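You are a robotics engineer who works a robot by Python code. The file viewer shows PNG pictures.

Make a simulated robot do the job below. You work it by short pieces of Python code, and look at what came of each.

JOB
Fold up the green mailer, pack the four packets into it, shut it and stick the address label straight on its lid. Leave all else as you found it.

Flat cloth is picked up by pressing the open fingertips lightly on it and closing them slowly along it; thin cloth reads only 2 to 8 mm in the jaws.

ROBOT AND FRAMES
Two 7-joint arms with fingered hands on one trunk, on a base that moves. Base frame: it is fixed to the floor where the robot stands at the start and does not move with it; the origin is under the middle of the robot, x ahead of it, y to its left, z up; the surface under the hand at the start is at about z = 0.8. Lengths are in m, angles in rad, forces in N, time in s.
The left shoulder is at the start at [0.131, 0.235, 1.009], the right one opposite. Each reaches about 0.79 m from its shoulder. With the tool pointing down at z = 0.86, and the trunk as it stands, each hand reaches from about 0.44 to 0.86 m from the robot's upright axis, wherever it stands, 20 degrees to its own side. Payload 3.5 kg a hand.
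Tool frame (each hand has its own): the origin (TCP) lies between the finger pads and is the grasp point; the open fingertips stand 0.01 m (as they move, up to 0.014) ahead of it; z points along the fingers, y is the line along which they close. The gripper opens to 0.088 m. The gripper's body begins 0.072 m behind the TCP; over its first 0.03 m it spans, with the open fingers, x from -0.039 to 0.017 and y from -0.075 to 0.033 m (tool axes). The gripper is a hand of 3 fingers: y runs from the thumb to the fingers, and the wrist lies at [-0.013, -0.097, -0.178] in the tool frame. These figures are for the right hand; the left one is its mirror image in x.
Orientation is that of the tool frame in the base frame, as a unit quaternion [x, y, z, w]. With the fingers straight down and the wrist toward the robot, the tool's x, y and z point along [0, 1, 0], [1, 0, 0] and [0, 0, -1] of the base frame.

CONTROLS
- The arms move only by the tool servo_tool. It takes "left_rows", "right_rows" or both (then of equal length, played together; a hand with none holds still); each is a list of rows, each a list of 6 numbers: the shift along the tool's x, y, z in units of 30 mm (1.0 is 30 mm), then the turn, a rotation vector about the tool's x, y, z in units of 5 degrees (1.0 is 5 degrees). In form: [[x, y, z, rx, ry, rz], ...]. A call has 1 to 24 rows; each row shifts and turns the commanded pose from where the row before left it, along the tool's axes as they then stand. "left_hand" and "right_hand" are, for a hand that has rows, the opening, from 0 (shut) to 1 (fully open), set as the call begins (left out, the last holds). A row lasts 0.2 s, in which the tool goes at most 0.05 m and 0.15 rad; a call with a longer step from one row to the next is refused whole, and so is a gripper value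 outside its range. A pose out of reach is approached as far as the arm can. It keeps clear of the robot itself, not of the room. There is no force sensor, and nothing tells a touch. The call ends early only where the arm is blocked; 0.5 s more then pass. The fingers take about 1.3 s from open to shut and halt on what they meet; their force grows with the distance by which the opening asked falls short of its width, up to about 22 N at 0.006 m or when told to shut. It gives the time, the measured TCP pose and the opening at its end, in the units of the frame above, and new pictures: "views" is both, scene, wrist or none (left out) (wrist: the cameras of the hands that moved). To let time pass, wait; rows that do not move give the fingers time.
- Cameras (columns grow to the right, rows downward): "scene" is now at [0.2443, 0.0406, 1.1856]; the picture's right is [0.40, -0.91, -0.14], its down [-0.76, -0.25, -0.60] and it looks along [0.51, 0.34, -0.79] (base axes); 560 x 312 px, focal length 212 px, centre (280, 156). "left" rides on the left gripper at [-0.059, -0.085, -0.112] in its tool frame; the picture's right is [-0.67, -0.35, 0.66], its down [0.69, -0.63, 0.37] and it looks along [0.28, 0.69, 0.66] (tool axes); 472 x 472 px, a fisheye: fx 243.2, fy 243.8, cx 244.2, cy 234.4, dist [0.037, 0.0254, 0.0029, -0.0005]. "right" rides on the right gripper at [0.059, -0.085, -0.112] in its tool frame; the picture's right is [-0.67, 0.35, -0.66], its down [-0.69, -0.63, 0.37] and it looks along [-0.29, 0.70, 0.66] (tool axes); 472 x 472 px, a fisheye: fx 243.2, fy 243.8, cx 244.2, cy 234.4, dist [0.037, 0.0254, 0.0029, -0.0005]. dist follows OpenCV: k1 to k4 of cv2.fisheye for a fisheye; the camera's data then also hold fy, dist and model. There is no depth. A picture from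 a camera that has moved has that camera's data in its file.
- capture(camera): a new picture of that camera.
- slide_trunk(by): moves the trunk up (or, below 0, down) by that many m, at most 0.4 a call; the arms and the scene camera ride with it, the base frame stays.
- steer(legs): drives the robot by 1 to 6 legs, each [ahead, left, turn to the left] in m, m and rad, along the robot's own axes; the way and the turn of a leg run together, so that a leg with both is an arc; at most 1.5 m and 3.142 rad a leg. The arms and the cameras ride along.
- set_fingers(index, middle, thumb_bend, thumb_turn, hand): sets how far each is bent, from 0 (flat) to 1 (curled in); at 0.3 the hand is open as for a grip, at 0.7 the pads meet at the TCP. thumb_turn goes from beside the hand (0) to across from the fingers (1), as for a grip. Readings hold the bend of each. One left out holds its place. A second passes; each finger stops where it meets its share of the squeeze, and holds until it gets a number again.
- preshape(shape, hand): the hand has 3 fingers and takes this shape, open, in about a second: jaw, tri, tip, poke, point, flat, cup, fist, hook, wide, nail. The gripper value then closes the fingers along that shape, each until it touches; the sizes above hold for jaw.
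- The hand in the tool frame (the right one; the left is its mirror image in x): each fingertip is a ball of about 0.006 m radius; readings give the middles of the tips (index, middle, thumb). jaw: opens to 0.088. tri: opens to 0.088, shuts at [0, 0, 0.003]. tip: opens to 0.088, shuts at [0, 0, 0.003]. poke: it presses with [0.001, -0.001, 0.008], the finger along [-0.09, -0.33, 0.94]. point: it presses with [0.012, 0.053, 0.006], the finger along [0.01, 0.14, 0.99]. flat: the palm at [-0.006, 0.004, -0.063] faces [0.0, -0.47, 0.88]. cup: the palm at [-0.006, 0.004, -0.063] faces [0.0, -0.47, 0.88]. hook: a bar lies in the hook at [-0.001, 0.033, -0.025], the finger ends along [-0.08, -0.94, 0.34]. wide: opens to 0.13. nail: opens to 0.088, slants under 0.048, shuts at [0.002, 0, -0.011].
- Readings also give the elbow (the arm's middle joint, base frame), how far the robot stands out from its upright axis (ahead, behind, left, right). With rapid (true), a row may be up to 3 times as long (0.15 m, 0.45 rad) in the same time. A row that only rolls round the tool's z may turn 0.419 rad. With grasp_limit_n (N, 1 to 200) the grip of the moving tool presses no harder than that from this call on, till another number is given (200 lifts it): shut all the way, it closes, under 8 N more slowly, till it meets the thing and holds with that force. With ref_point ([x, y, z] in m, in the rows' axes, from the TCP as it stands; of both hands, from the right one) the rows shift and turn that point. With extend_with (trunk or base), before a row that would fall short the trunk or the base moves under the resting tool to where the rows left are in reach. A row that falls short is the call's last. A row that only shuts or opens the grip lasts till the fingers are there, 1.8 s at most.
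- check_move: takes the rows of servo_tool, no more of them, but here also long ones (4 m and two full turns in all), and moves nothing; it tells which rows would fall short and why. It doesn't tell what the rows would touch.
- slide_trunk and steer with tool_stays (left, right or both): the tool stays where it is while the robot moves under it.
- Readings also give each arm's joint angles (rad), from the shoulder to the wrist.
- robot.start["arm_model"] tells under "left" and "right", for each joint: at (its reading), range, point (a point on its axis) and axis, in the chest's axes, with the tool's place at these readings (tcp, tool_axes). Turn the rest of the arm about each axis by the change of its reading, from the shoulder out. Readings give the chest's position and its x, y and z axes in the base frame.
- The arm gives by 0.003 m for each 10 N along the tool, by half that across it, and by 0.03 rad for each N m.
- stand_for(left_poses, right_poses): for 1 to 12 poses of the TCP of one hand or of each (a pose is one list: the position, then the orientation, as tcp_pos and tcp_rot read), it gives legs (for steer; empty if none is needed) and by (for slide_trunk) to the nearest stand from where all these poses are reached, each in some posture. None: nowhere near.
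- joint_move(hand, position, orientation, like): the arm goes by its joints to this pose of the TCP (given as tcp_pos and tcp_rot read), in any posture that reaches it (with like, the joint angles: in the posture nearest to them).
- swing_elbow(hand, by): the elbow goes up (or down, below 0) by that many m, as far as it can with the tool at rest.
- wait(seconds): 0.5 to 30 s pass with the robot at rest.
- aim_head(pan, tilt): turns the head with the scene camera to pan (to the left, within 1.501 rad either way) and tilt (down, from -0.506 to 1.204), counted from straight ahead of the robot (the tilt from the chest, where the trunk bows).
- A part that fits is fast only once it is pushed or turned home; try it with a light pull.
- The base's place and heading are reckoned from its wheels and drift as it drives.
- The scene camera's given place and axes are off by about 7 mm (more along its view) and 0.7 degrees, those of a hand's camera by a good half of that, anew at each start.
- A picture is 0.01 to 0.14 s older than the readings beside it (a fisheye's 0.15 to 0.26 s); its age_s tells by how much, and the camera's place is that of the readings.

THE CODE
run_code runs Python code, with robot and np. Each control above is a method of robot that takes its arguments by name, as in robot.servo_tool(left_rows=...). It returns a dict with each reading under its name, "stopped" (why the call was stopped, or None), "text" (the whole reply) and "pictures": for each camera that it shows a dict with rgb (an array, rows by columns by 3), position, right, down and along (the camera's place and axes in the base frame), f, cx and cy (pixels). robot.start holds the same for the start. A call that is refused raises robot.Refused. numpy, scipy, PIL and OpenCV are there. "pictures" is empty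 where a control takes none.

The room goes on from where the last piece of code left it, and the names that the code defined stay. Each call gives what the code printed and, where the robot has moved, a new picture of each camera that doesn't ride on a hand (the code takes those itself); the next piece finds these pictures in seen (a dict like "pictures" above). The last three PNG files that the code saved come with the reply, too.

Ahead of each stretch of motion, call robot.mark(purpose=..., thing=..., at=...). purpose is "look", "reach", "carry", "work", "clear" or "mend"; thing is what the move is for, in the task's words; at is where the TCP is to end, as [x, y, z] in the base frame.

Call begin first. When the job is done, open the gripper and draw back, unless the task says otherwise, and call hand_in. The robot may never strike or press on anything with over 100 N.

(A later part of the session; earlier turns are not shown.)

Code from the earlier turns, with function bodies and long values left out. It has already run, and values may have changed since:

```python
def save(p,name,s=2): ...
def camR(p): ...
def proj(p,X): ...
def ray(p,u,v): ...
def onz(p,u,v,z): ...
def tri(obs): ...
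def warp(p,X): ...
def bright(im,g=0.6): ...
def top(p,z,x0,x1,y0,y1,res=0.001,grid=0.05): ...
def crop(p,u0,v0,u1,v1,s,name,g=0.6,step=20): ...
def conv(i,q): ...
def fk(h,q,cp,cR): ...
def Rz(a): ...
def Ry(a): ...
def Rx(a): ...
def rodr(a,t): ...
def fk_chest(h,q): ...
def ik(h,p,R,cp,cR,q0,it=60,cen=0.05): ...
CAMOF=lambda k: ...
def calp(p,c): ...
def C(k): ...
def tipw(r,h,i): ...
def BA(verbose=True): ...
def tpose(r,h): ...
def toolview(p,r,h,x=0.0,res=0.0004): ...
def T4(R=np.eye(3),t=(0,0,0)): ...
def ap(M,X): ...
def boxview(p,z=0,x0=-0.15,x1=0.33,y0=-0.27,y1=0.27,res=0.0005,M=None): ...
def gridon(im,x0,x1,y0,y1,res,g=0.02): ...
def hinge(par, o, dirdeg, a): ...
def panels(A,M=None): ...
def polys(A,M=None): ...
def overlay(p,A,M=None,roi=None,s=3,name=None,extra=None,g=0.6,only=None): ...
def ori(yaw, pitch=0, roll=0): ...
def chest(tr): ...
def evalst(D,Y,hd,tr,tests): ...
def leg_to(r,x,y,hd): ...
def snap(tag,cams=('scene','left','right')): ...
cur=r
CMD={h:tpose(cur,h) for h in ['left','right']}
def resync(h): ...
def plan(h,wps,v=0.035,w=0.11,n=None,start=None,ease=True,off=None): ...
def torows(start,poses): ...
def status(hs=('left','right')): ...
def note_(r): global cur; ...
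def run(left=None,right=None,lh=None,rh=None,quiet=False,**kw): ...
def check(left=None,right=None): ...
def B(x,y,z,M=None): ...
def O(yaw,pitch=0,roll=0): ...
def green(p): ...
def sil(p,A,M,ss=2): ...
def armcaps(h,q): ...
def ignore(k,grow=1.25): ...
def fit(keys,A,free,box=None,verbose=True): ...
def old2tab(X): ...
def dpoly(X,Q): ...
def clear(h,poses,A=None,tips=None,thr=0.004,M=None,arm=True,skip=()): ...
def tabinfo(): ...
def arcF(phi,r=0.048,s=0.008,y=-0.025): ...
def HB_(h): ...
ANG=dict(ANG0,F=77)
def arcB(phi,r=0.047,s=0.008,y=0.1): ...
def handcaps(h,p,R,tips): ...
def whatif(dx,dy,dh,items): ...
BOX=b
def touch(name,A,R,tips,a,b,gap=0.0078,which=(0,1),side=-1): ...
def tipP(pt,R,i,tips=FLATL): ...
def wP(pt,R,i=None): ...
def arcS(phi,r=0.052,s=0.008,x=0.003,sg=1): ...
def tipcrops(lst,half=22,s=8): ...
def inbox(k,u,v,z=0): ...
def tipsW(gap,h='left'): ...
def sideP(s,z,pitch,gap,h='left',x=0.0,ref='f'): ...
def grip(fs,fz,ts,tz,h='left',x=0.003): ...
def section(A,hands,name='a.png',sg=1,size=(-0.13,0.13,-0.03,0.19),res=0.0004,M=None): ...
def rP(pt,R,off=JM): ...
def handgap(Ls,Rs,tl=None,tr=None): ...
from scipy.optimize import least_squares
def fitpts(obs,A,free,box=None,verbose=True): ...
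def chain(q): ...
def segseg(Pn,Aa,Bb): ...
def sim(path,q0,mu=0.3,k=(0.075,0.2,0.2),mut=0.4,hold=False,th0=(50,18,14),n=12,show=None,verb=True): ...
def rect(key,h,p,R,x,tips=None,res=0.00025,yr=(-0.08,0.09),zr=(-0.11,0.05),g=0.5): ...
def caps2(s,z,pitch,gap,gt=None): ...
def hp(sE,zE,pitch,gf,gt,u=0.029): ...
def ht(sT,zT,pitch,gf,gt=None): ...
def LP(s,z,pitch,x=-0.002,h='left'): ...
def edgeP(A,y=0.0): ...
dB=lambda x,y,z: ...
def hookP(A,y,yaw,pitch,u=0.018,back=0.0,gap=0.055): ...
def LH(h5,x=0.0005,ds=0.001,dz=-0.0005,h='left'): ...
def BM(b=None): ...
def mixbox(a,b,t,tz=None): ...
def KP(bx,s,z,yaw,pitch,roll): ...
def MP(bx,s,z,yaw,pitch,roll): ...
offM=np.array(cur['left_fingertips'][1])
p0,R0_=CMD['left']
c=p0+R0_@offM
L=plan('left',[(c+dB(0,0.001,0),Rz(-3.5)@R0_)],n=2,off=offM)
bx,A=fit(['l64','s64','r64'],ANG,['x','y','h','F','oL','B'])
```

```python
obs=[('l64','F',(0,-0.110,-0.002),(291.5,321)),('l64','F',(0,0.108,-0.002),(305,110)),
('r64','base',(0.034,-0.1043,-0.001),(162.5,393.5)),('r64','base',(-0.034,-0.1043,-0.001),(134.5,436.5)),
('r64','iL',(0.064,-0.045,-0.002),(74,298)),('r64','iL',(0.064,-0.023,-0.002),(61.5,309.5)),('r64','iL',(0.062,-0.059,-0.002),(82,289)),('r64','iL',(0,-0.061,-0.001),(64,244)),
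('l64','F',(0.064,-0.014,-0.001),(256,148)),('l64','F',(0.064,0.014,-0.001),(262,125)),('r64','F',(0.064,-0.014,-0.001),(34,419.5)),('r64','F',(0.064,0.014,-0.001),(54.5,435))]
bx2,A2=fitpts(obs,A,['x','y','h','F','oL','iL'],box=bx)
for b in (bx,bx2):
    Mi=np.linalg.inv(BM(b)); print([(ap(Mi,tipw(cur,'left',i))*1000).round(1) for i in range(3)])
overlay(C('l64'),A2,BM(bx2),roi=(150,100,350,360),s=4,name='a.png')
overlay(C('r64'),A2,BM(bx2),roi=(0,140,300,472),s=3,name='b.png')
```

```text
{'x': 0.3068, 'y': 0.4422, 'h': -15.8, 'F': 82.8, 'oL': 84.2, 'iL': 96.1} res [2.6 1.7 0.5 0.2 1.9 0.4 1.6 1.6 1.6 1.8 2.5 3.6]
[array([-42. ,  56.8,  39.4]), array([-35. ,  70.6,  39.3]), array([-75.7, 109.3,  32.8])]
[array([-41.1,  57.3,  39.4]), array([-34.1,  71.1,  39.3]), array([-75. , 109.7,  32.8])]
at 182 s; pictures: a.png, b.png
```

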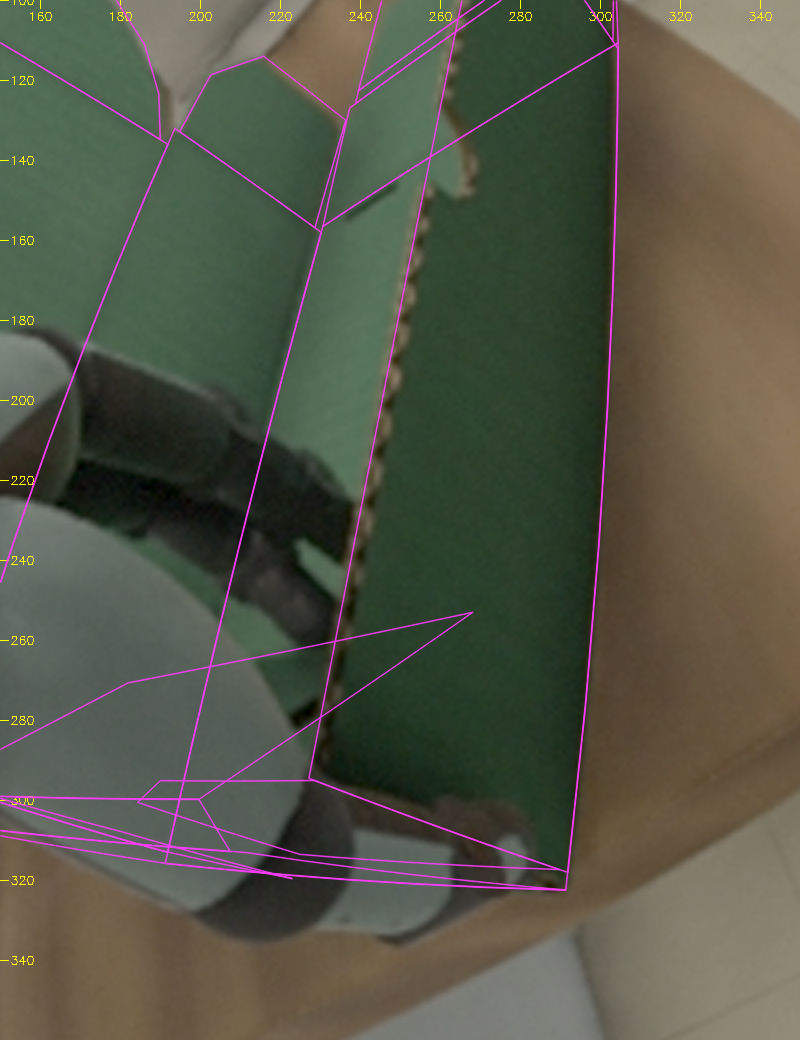

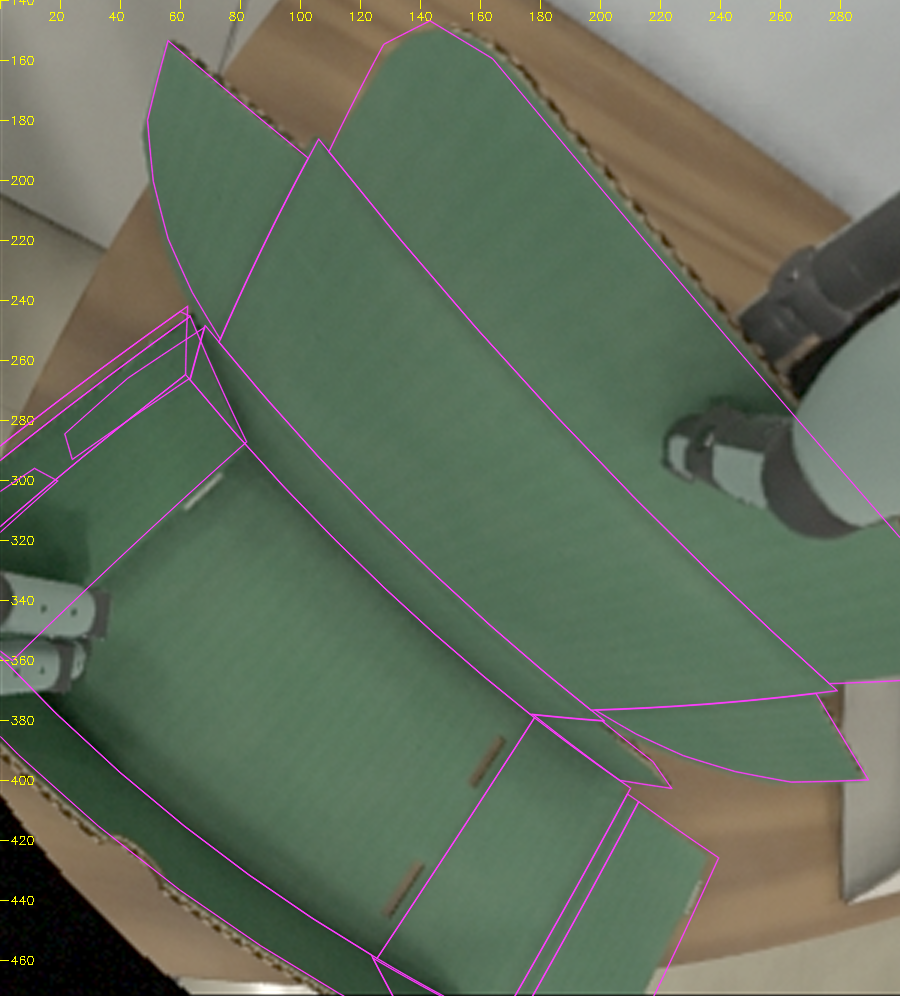

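```python
BOX.update(x=0.3074,y=0.4423,h=-15.7); ANG.update(F=82.5,oL=85,sL=46,iL=96)
offM=np.array(cur['left_fingertips'][1]); p0,R0_=CMD['left']; c=p0+R0_@offM
L=plan('left',[(c+dB(0,0.0005,-0.001),Rz(-5.5)@R0_)],n=2,off=offM)
robot.mark(purpose='work',thing='left inner wall of the mailer',at=[float(x) for x in L[-1][0]])
note_(robot.set_fingers(thumb_bend=0.45,hand='left')); print(cur['left_fingertips'],cur['left_bend'])
run(left=L+[L[-1]])
snap('65')
bx,A=fit(['l65','s65','r65'],ANG,['x','y','h','F','oL','B'])
Mi=np.linalg.inv(BM(bx)); print([(ap(Mi,tipw(cur,'left',i))*1000).round(1) for i in range(3)])
R=tpose(cur,'left')[1]; print('closing dir',Mi[:3,:3]@R[:,1])
crop(C('l65'),180,230,330,350,7,'a.png',step=10,g=0.45)
overlay(C('l65'),A,BM(bx),roi=(150,100,350,360),s=4,name='b.png')
```

```text
[[-0.0056, 0.0379, 0.0028], [0.0082, 0.0315, 0.0024], [-0.0002, -0.0311, 0.0032]] [0.41, 0.47, 0.46, 1.0]
left tcp(box) [-58.3  91.7  37.1] err mm [-3.  -0.7  0.3] deg [-0.1 -0.1  0.1] w 0.0544 bend [0.41, 0.47, 0.47, 1.0] 
   tips(box) [[-43.3, 56.4, 38.2], [-34.9, 69.1, 38.4], [-74.2, 117.8, 30.6]]
{'x': 0.3061, 'y': 0.4425, 'h': -16.2, 'F': 83.6, 'oL': 87.8, 'B': 89.1} sens [ 7.3   4.43 12.3   3.23  2.49 14.58]
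[array([-42.5,  56.2,  38.2]), array([-34.1,  69. ,  38.4]), array([-73.9, 117.4,  30.6])]
closing dir [ 0.52308864 -0.84544667  0.10769491]
at 184 s; pictures: scene, a.png, b.png
```

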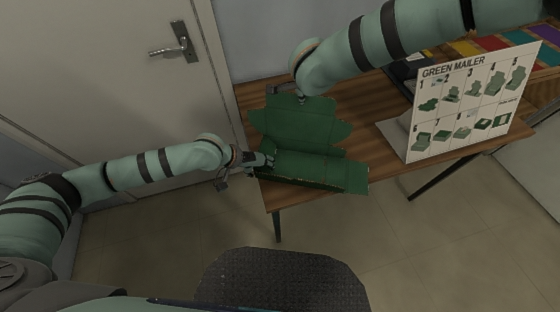

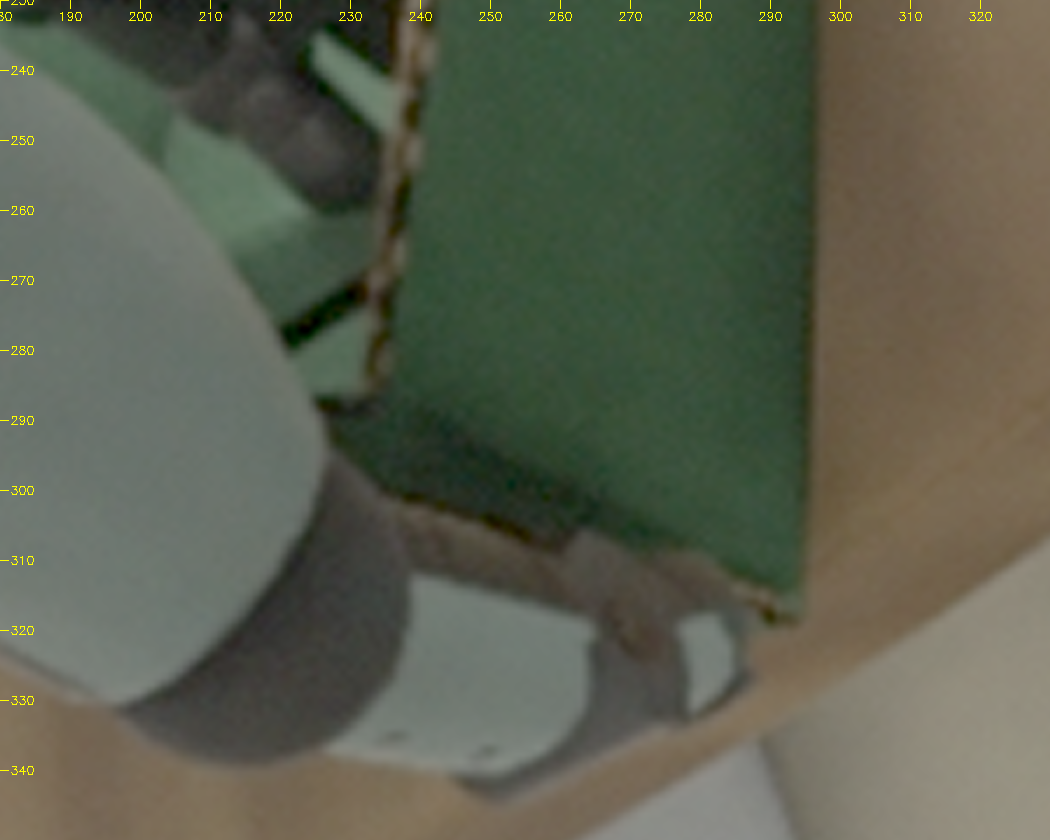

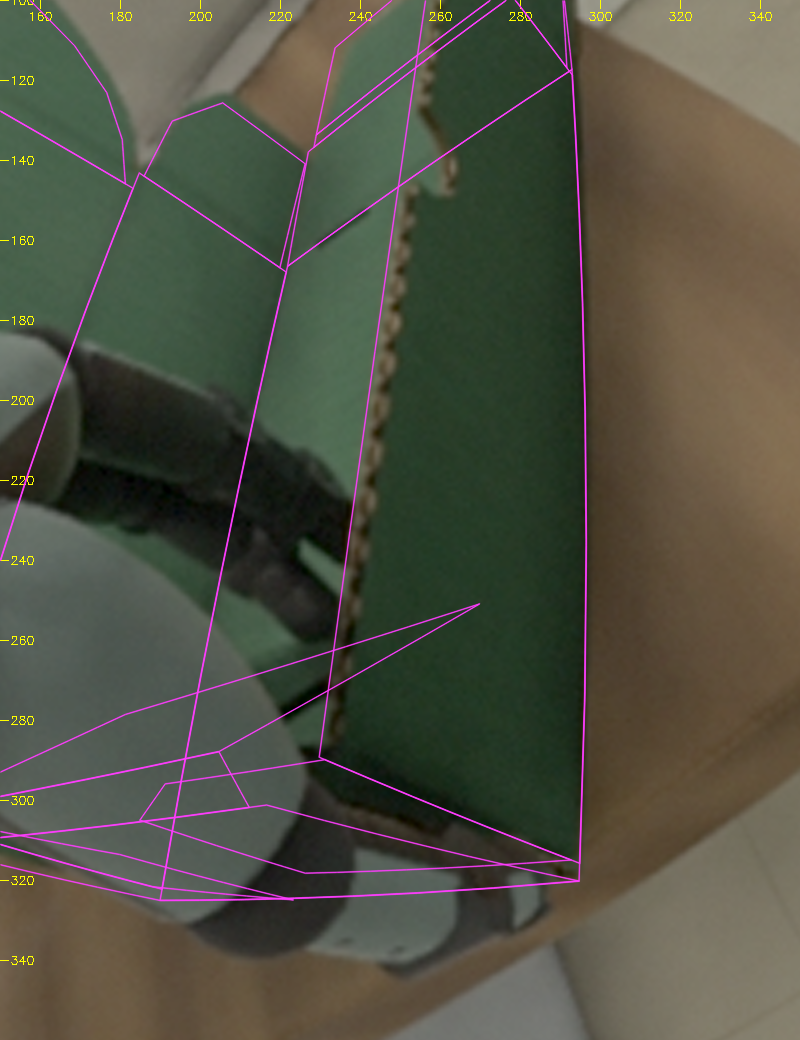

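```python
BOX.update(x=0.3064,y=0.4425,h=-16.1)
note_(robot.set_fingers(middle=0.8,thumb_bend=0.57,hand='left')); print(cur['left_fingertips'],cur['left_bend'])
note_(robot.wait(seconds=0.6)); status(); print(cur['left_fingertips'])
snap('66')
bx,A=fit(['l66','s66','r66'],ANG,['x','y','h','F','oL','B'])
Mi=np.linalg.inv(BM(bx)); print([(ap(Mi,tipw(cur,'left',i))*1000).round(1) for i in range(3)])
crop(C('l66'),180,210,330,350,6,'a.png',step=10,g=0.45)
overlay(C('r66'),A,BM(bx),roi=(0,230,200,472),s=4,name='b.png')
crop(C('s66'),235,125,295,190,14,'c.png',step=10)
```

```text
[[-0.0056, 0.0379, 0.0028], [0.0091, 0.0245, 0.0037], [-0.0018, -0.0218, 0.0025]] [0.41, 0.52, 0.54, 1.0]
left tcp(box) [-58.   91.4  36.7] err mm [-3.1 -0.7 -0.1] deg [-0.1  0.   0.2] w 0.0456 bend [0.41, 0.52, 0.55, 1.0] 
   tips(box) [[-42.7, 56.2, 37.7], [-37.2, 75.2, 35.9], [-72.1, 108.4, 32.2]]
right tcp(box) [ 79.3  -1.8 226.5] err mm [-1.1 -1.1  2.1] deg [ 0.1 -0.2  0.2] w 0.0004 bend [0.71, 0.71, 0.68, 1.0] 
   tips(box) [[81.3, 3.4, 223.0], [83.2, -13.1, 223.3], [73.2, -3.6, 223.7]]
[[-0.0056, 0.0379, 0.0028], [0.0091, 0.0245, 0.0037], [-0.0031, -0.0222, 0.0021]]
{'x': 0.3095, 'y': 0.4404, 'h': -15.0, 'F': 81.8, 'oL': 89.2, 'B': 90.0} sens [ 7.04  4.34 12.52  3.55  2.59 14.71]
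[array([-45.2,  58.2,  37.7]), array([-39.3,  77.1,  35.9]), array([-73.6, 110.9,  32.2])]
at 185 s; pictures: scene, a.png, b.png, c.png
```

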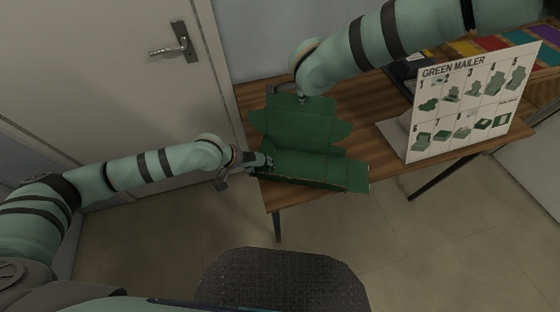

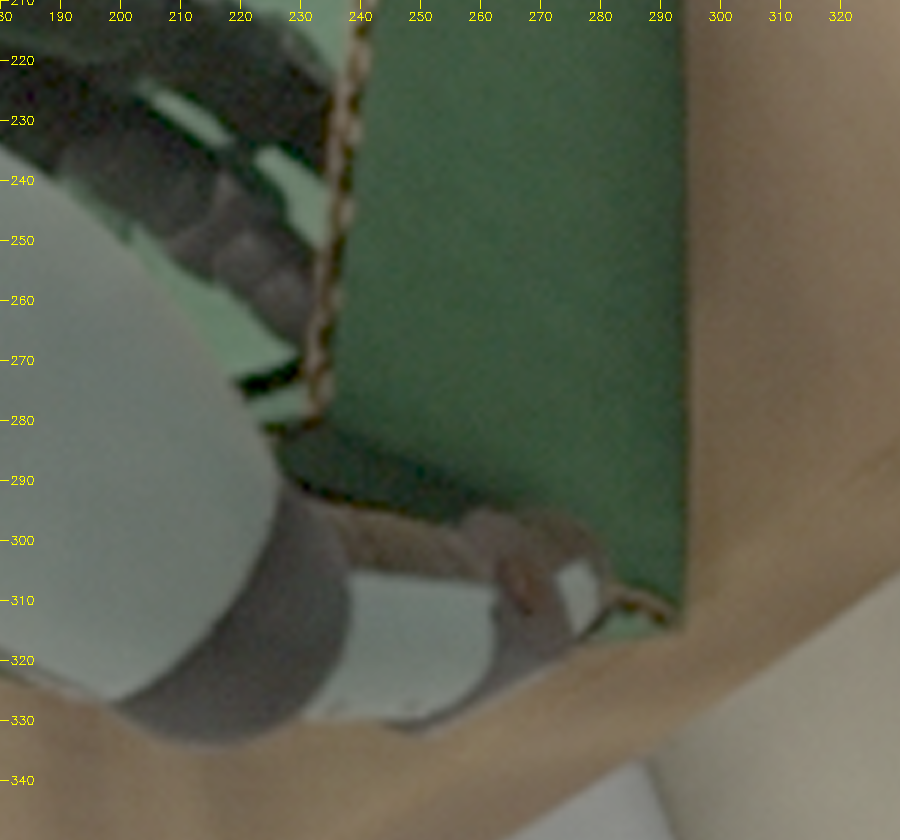

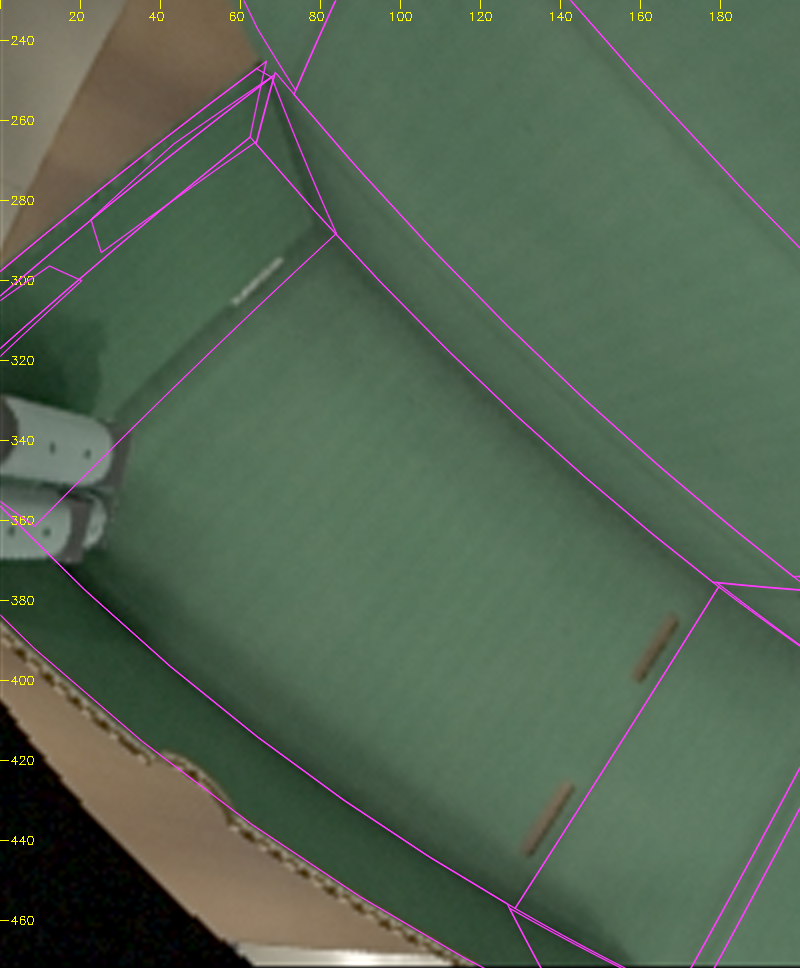

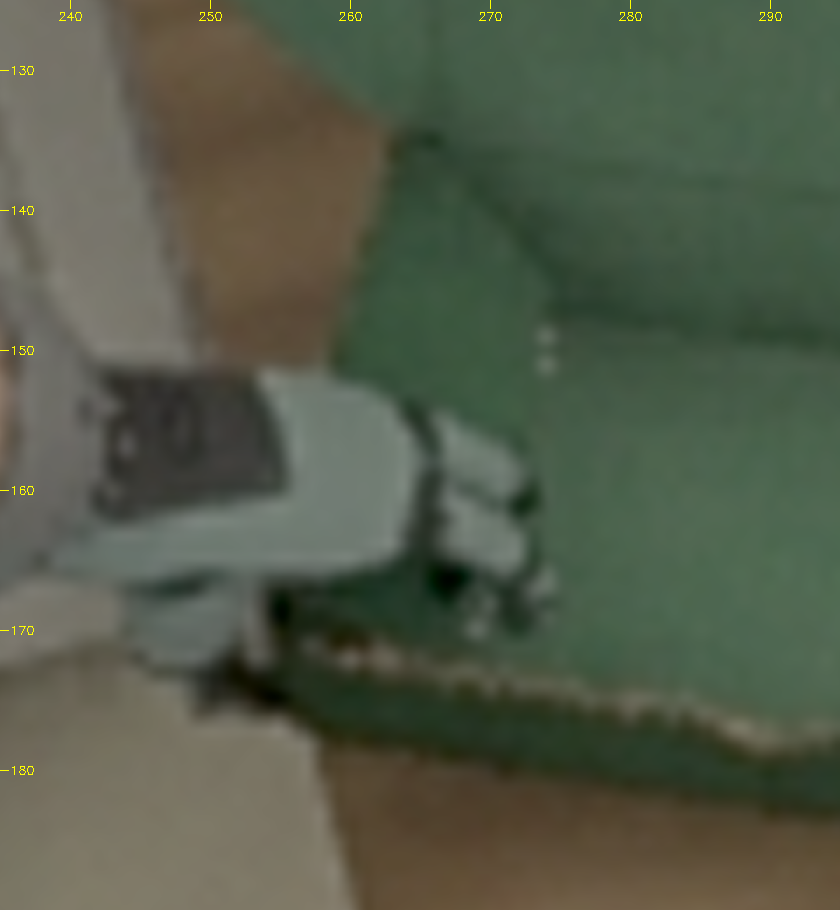

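```python
def fitg(obs,lines,A,free,box=None,verbose=True,prior=0.01):
    """obs points as fitpts; lines: (key,panel,(a,b,c),(a,b,c),[(u,v)...])"""
    box=dict(box or BOX); A=dict(A)
    get=lambda f:box[f] if f in box else A[f]
    sc=np.array([0.001 if f in('x','y','z') else 1.0 for f in free]); x0=np.array([get(f) for f in free],float)
    def put(x):
        for f,v in zip(free,x0+x*sc): (box if f in box else A)[f]=float(v)
    Cs={k:C(k) for k in set(o[0] for o in list(obs)+list(lines))}
    t3=lambda ab:tuple(ab)+(0,)*(3-len(ab))
    def res(x):
        put(x); F,_=panels(A,BM(box)); r=[proj(Cs[k],ap(F[n],t3(ab)))-np.array(uv) for k,n,ab,uv in obs]
        for k,n,a,b,uvs in lines:
            Q=proj(Cs[k],ap(F[n],np.linspace(t3(a),t3(b),25)))
            for uv in uvs:
                i=min(np.argmin(np.linalg.norm(Q-uv,axis=1)),23); d=Q[i+1]-Q[i]; d/=np.linalg.norm(d); e=np.array(uv)-Q[i]; r.append([d[0]*e[1]-d[1]*e[0]])
        return np.concatenate(r+[x*prior])
    s=least_squares(res,np.zeros(len(free)),loss='soft_l1'); put(s.x)
    if verbose:
        sd=np.sqrt(np.diag(np.linalg.pinv(s.jac.T@s.jac)))
        print({f:(round(get(f),4 if f in('x','y','z') else 1),round(float(e),1)) for f,e in zip(free,sd)},'\n res',np.round(s.fun[:-len(free)],1))
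    return box,A
crop(C('l66'),170,40,330,200,6,'a.png',step=10)
crop(C('r66'),0,235,100,345,10,'b.png',step=10,g=0.5)
crop(C('l66'),200,255,300,335,11,'c.png',step=10,g=0.4)
```

```text
at 185 s; pictures: a.png, b.png, c.png
```

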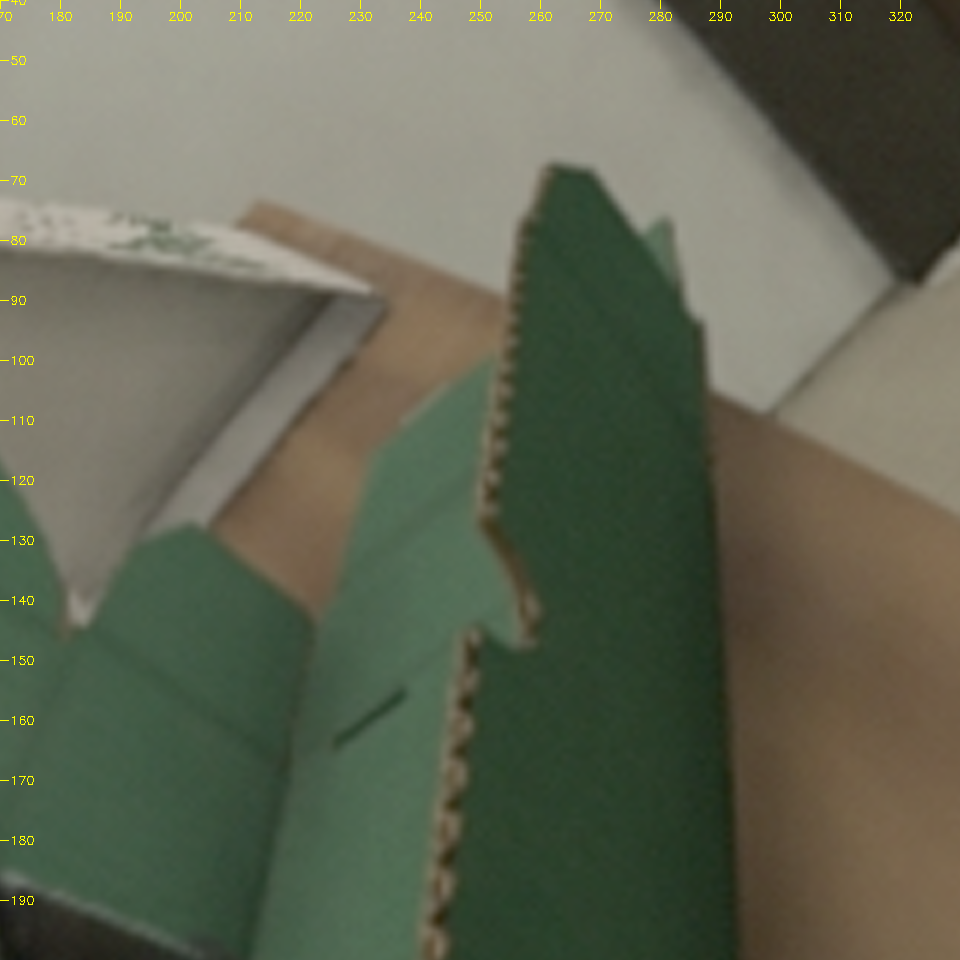

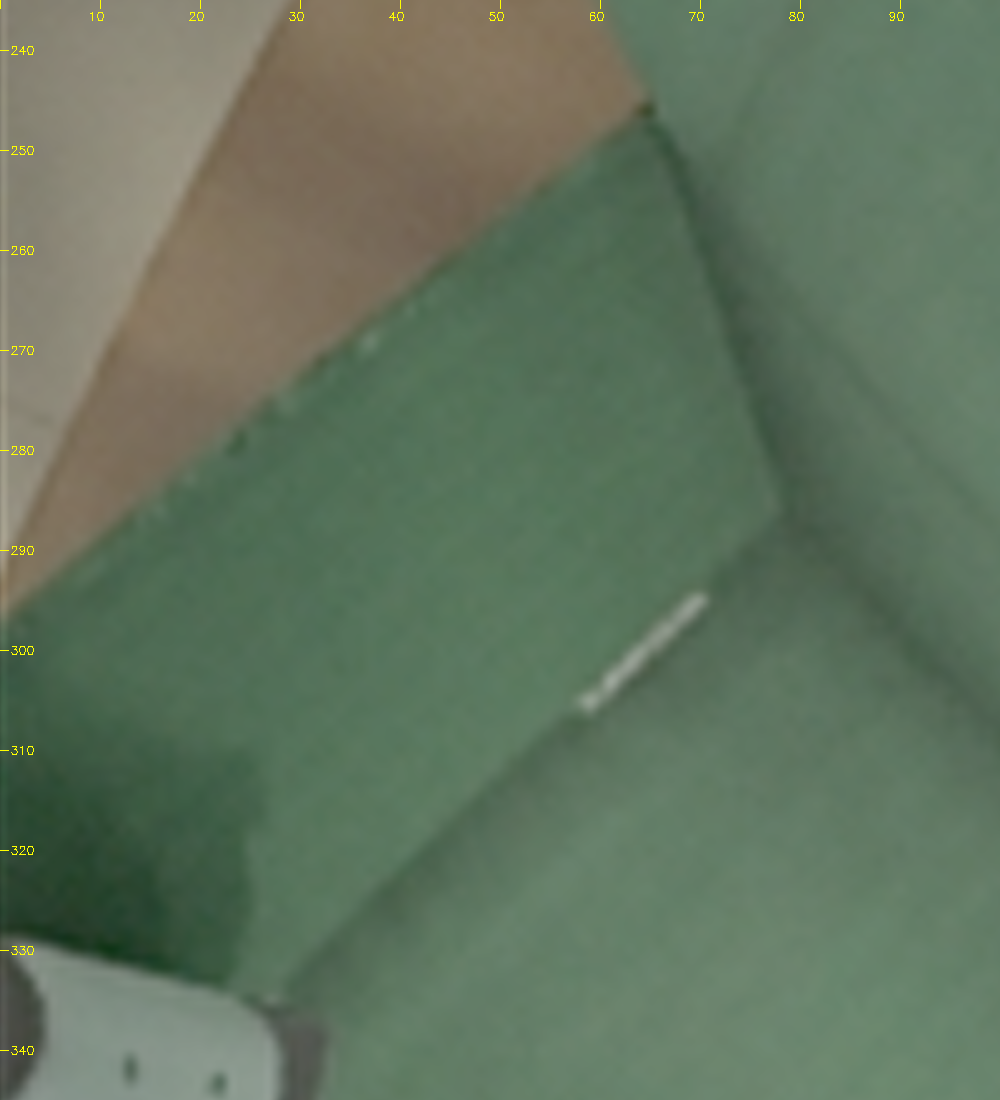

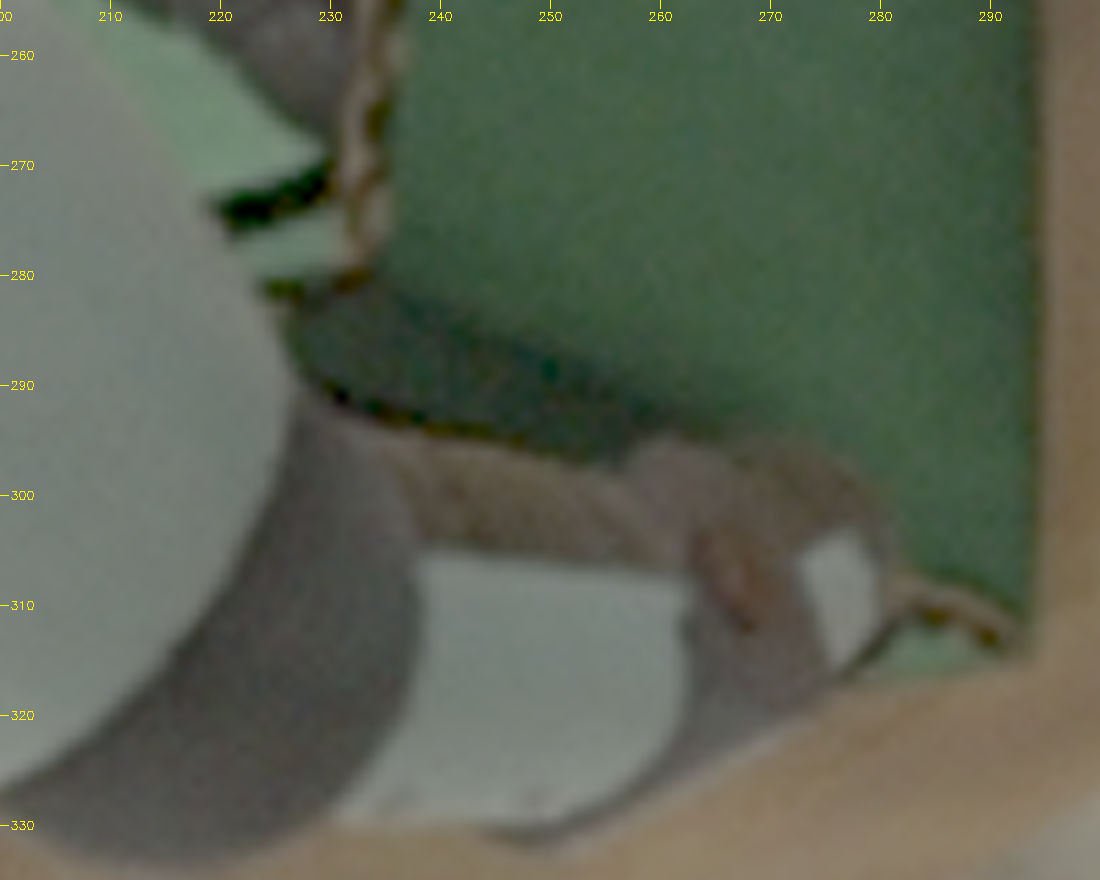

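```python
obs=[('l66','F',(0.064,-0.1085,-0.001),(233,279.5)),('l66','F',(0.064,0.108,-0.001),(257,78)),('l66','oL',(0,0.0645,-0.001),(292.5,313.5)),
('l66','base',(0.034,-0.1043,-0.001),(231.5,159.5)),
('r66','base',(0.034,-0.1043,-0.001),(164,392)),('r66','base',(-0.034,-0.1043,-0.001),(137,434.5)),
('r66','iL',(0.064,-0.045,-0.002),(70.5,294.5)),('r66','iL',(0.064,-0.023,-0.002),(58.3,306)),('r66','iL',(0.062,-0.059,-0.002),(78.5,285.5))]
lines=[('l66','F',(0,-0.11,-0.002),(0,0.11,-0.002),[(294.5,300),(294.5,260),(293,190),(290,130)]),
('l66','F',(0.064,-0.11,-0.001),(0.064,0.11,-0.001),[(234,257),(242.5,195),(248,150),(252,122)]),
('l66','oL',(0,0.0645,-0.001),(0.065,0.0645,-0.001),[(283,309.5),(231,291.5)]),
('l66','iL',(0,0.061,-0.001),(0.062,0.059,-0.001),[(221,274.5),(229,271.5)]),
('r66','iL',(0,-0.061,-0.001),(0,0.061,-0.001),[(50,257.5),(30,273.5),(10,290)])]
bx2,A2=fitg(obs,lines,dict(A,iL=105),['x','y','h','F','oL','sL','iL'],box=bx)
Mi=np.linalg.inv(BM(bx2)); print([(ap(Mi,tipw(cur,'left',i))*1000).round(1) for i in range(3)])
overlay(C('l66'),A2,BM(bx2),roi=(180,230,320,340),s=7,name='a.png',extra=[tipw(cur,'left',i) for i in range(3)])
overlay(C('r66'),A2,BM(bx2),roi=(0,235,100,345),s=8,name='b.png')
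```

```text
{'x': (0.3091, 0.5), 'y': (0.4382, 0.6), 'h': (-14.6, 0.2), 'F': (82.4, 0.6), 'oL': (90.9, 0.8), 'sL': (-17.3, 7.4), 'iL': (162.1, 6.1)} 
 res [-0.4 -0.5 -0.2 -1.   0.8  0.6  0.9  1.6  2.1 -0.2  2.2 -0.2  1.9 -1.4
  0.7 -0.3  1.6 -1.  -1.7 -1.6 -1.  -0.3 -1.1  0.1  0.2  0.8  1.   0.1
 -0.5 -0.4  0.5  0.5  0.4]
[array([-44.8,  60.8,  37.7]), array([-38.8,  79.7,  35.9]), array([-72.8, 113.8,  32.2])]
at 185 s; pictures: a.png, b.png
```

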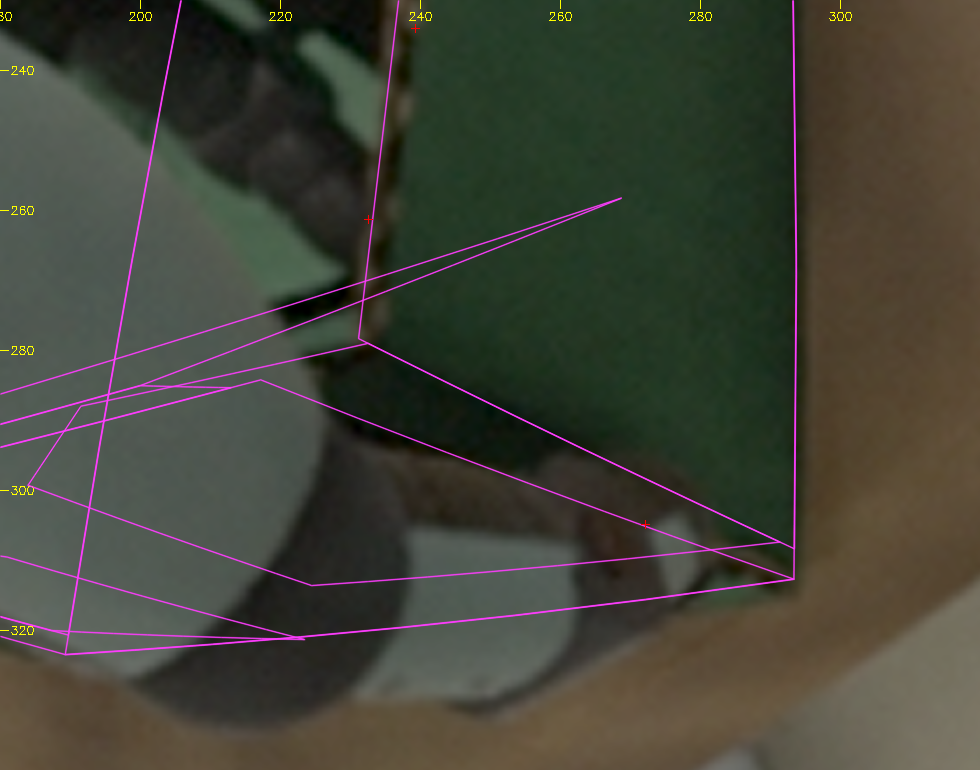

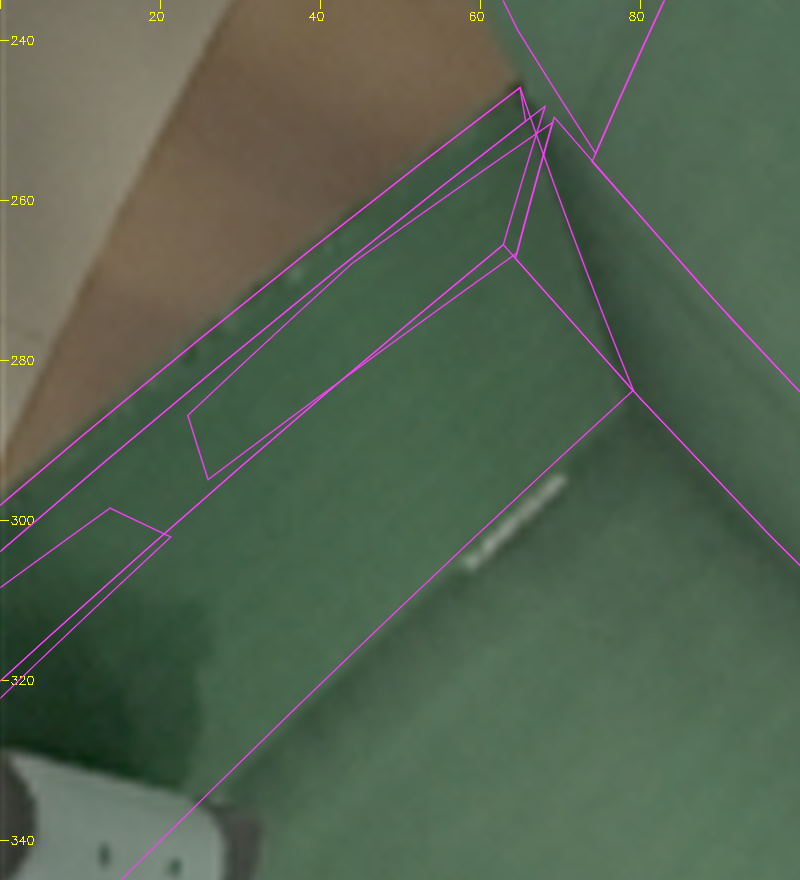

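```python
BOX.update(x=0.3092,y=0.439,h=-14.8); ANG.update(F=82.4,oL=90,sL=5,iL=141)
p0,R0_=CMD['left']
L=plan('left',[(p0+np.array([0,0,-0.010]),R0_)],n=4)
robot.mark(purpose='work',thing='left inner wall of the mailer',at=[float(x) for x in L[-1][0]])
run(left=L+[L[-1]]); print(cur['left_fingertips'])
snap('67')
overlay(C('l67'),ANG,roi=(180,210,330,350),s=6,name='a.png',g=0.45,only=['F','oL','iL'])
overlay(C('r67'),ANG,roi=(0,235,100,385),s=7,name='b.png',only=['iL','B','base'])
crop(C('s67'),235,125,295,190,14,'c.png',step=10)
```

```text
left tcp(box) [-59.3  95.5  29.1] err mm [-2.9 -0.5  2.3] deg [-0.4 -0.1  0.2] w 0.0445 bend [0.41, 0.53, 0.55, 1.0] 
   tips(box) [[-44.7, 60.0, 30.4], [-38.9, 79.5, 28.7], [-71.5, 112.4, 24.6]]
[[-0.0056, 0.0379, 0.0028], [0.0093, 0.0239, 0.0034], [-0.0021, -0.0211, 0.0021]]
at 187 s; pictures: scene, a.png, b.png, c.png
```

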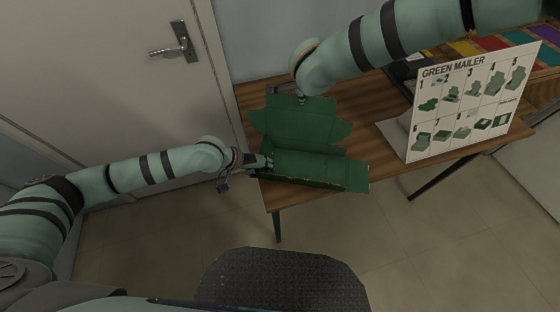

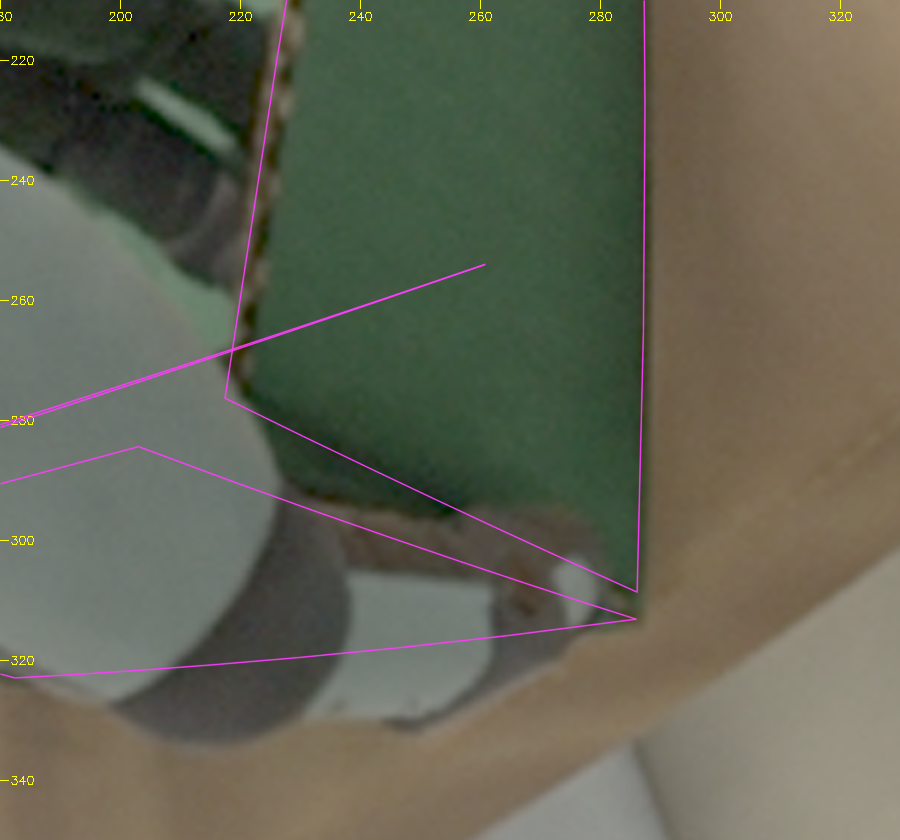

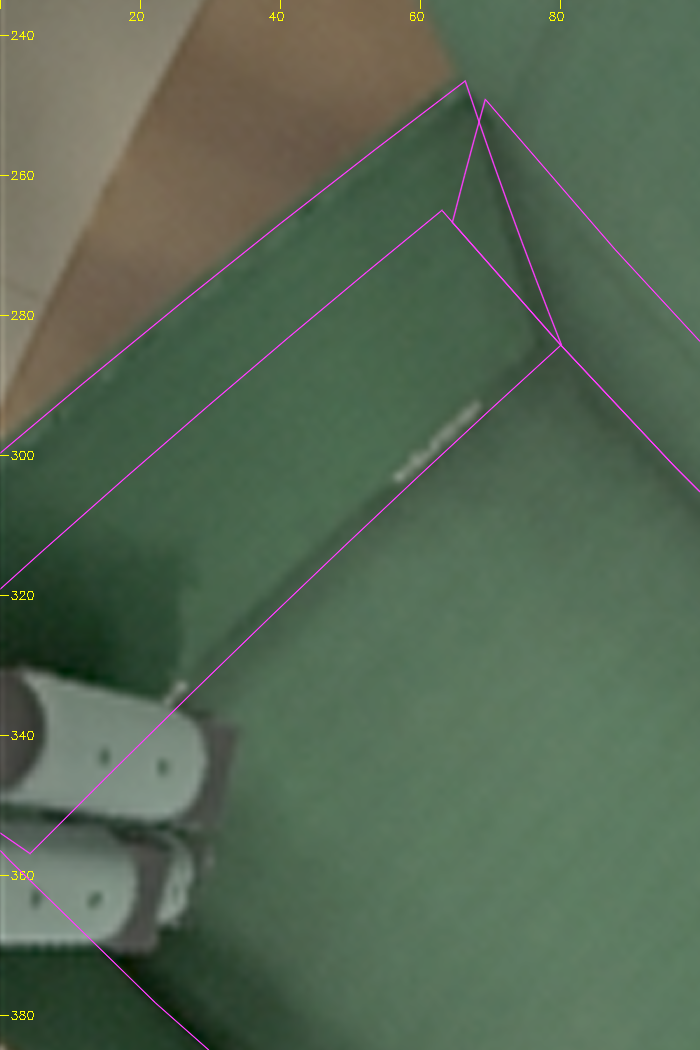

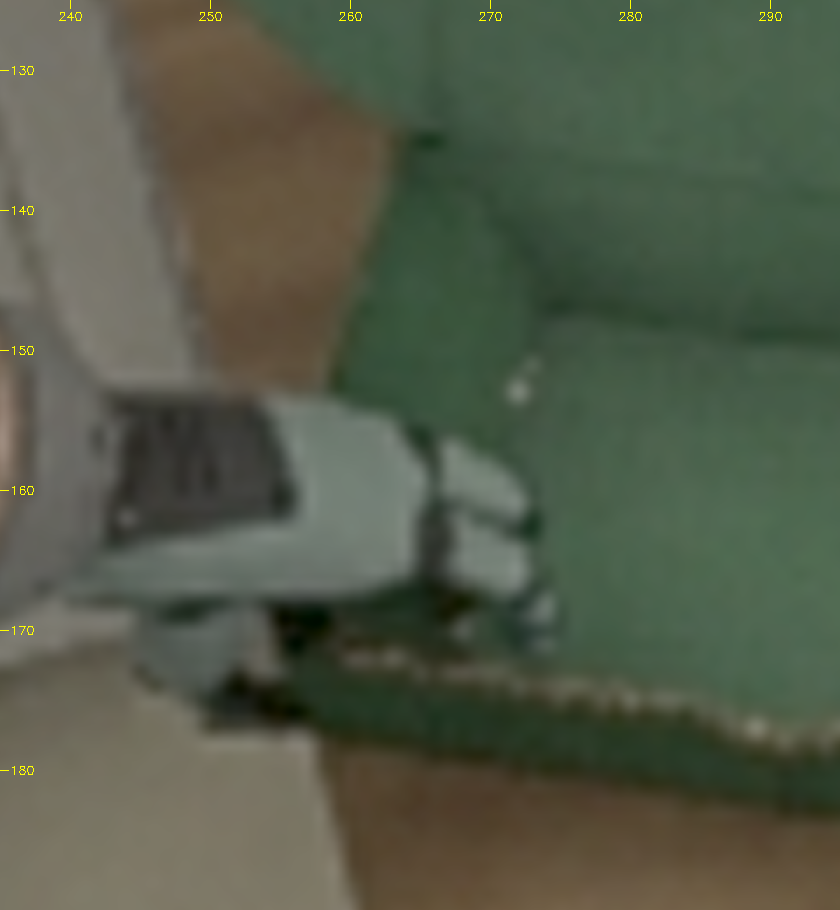

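```python
note_(robot.set_fingers(middle=0.85,hand='left')); print(cur['left_fingertips'],cur['left_bend'])
note_(robot.wait(seconds=0.5)); status(['left']); print(cur['left_fingertips'])
snap('68')
overlay(C('l68'),ANG,roi=(180,210,330,350),s=6,name='a.png',g=0.45,only=['F','oL','iL'])
overlay(C('r68'),ANG,roi=(0,235,100,385),s=7,name='b.png',only=['iL','B','base'])
crop(C('s68'),235,125,295,190,14,'c.png',step=10)
```

```text
[[-0.0056, 0.0379, 0.0028], [0.0104, 0.021, 0.0054], [-0.0017, -0.0227, 0.0017]] [0.41, 0.55, 0.54, 1.0]
left tcp(box) [-59.4  95.3  28.4] err mm [-3.  -0.7  1.6] deg [-0.2 -0.   0.1] w 0.0448 bend [0.41, 0.55, 0.54, 1.0] 
   tips(box) [[-45.0, 59.7, 29.5], [-39.5, 82.1, 25.6], [-72.1, 113.8, 24.2]]
[[-0.0056, 0.0379, 0.0028], [0.0104, 0.021, 0.0054], [-0.0017, -0.0227, 0.0017]]
at 188 s; pictures: scene, a.png, b.png, c.png
```

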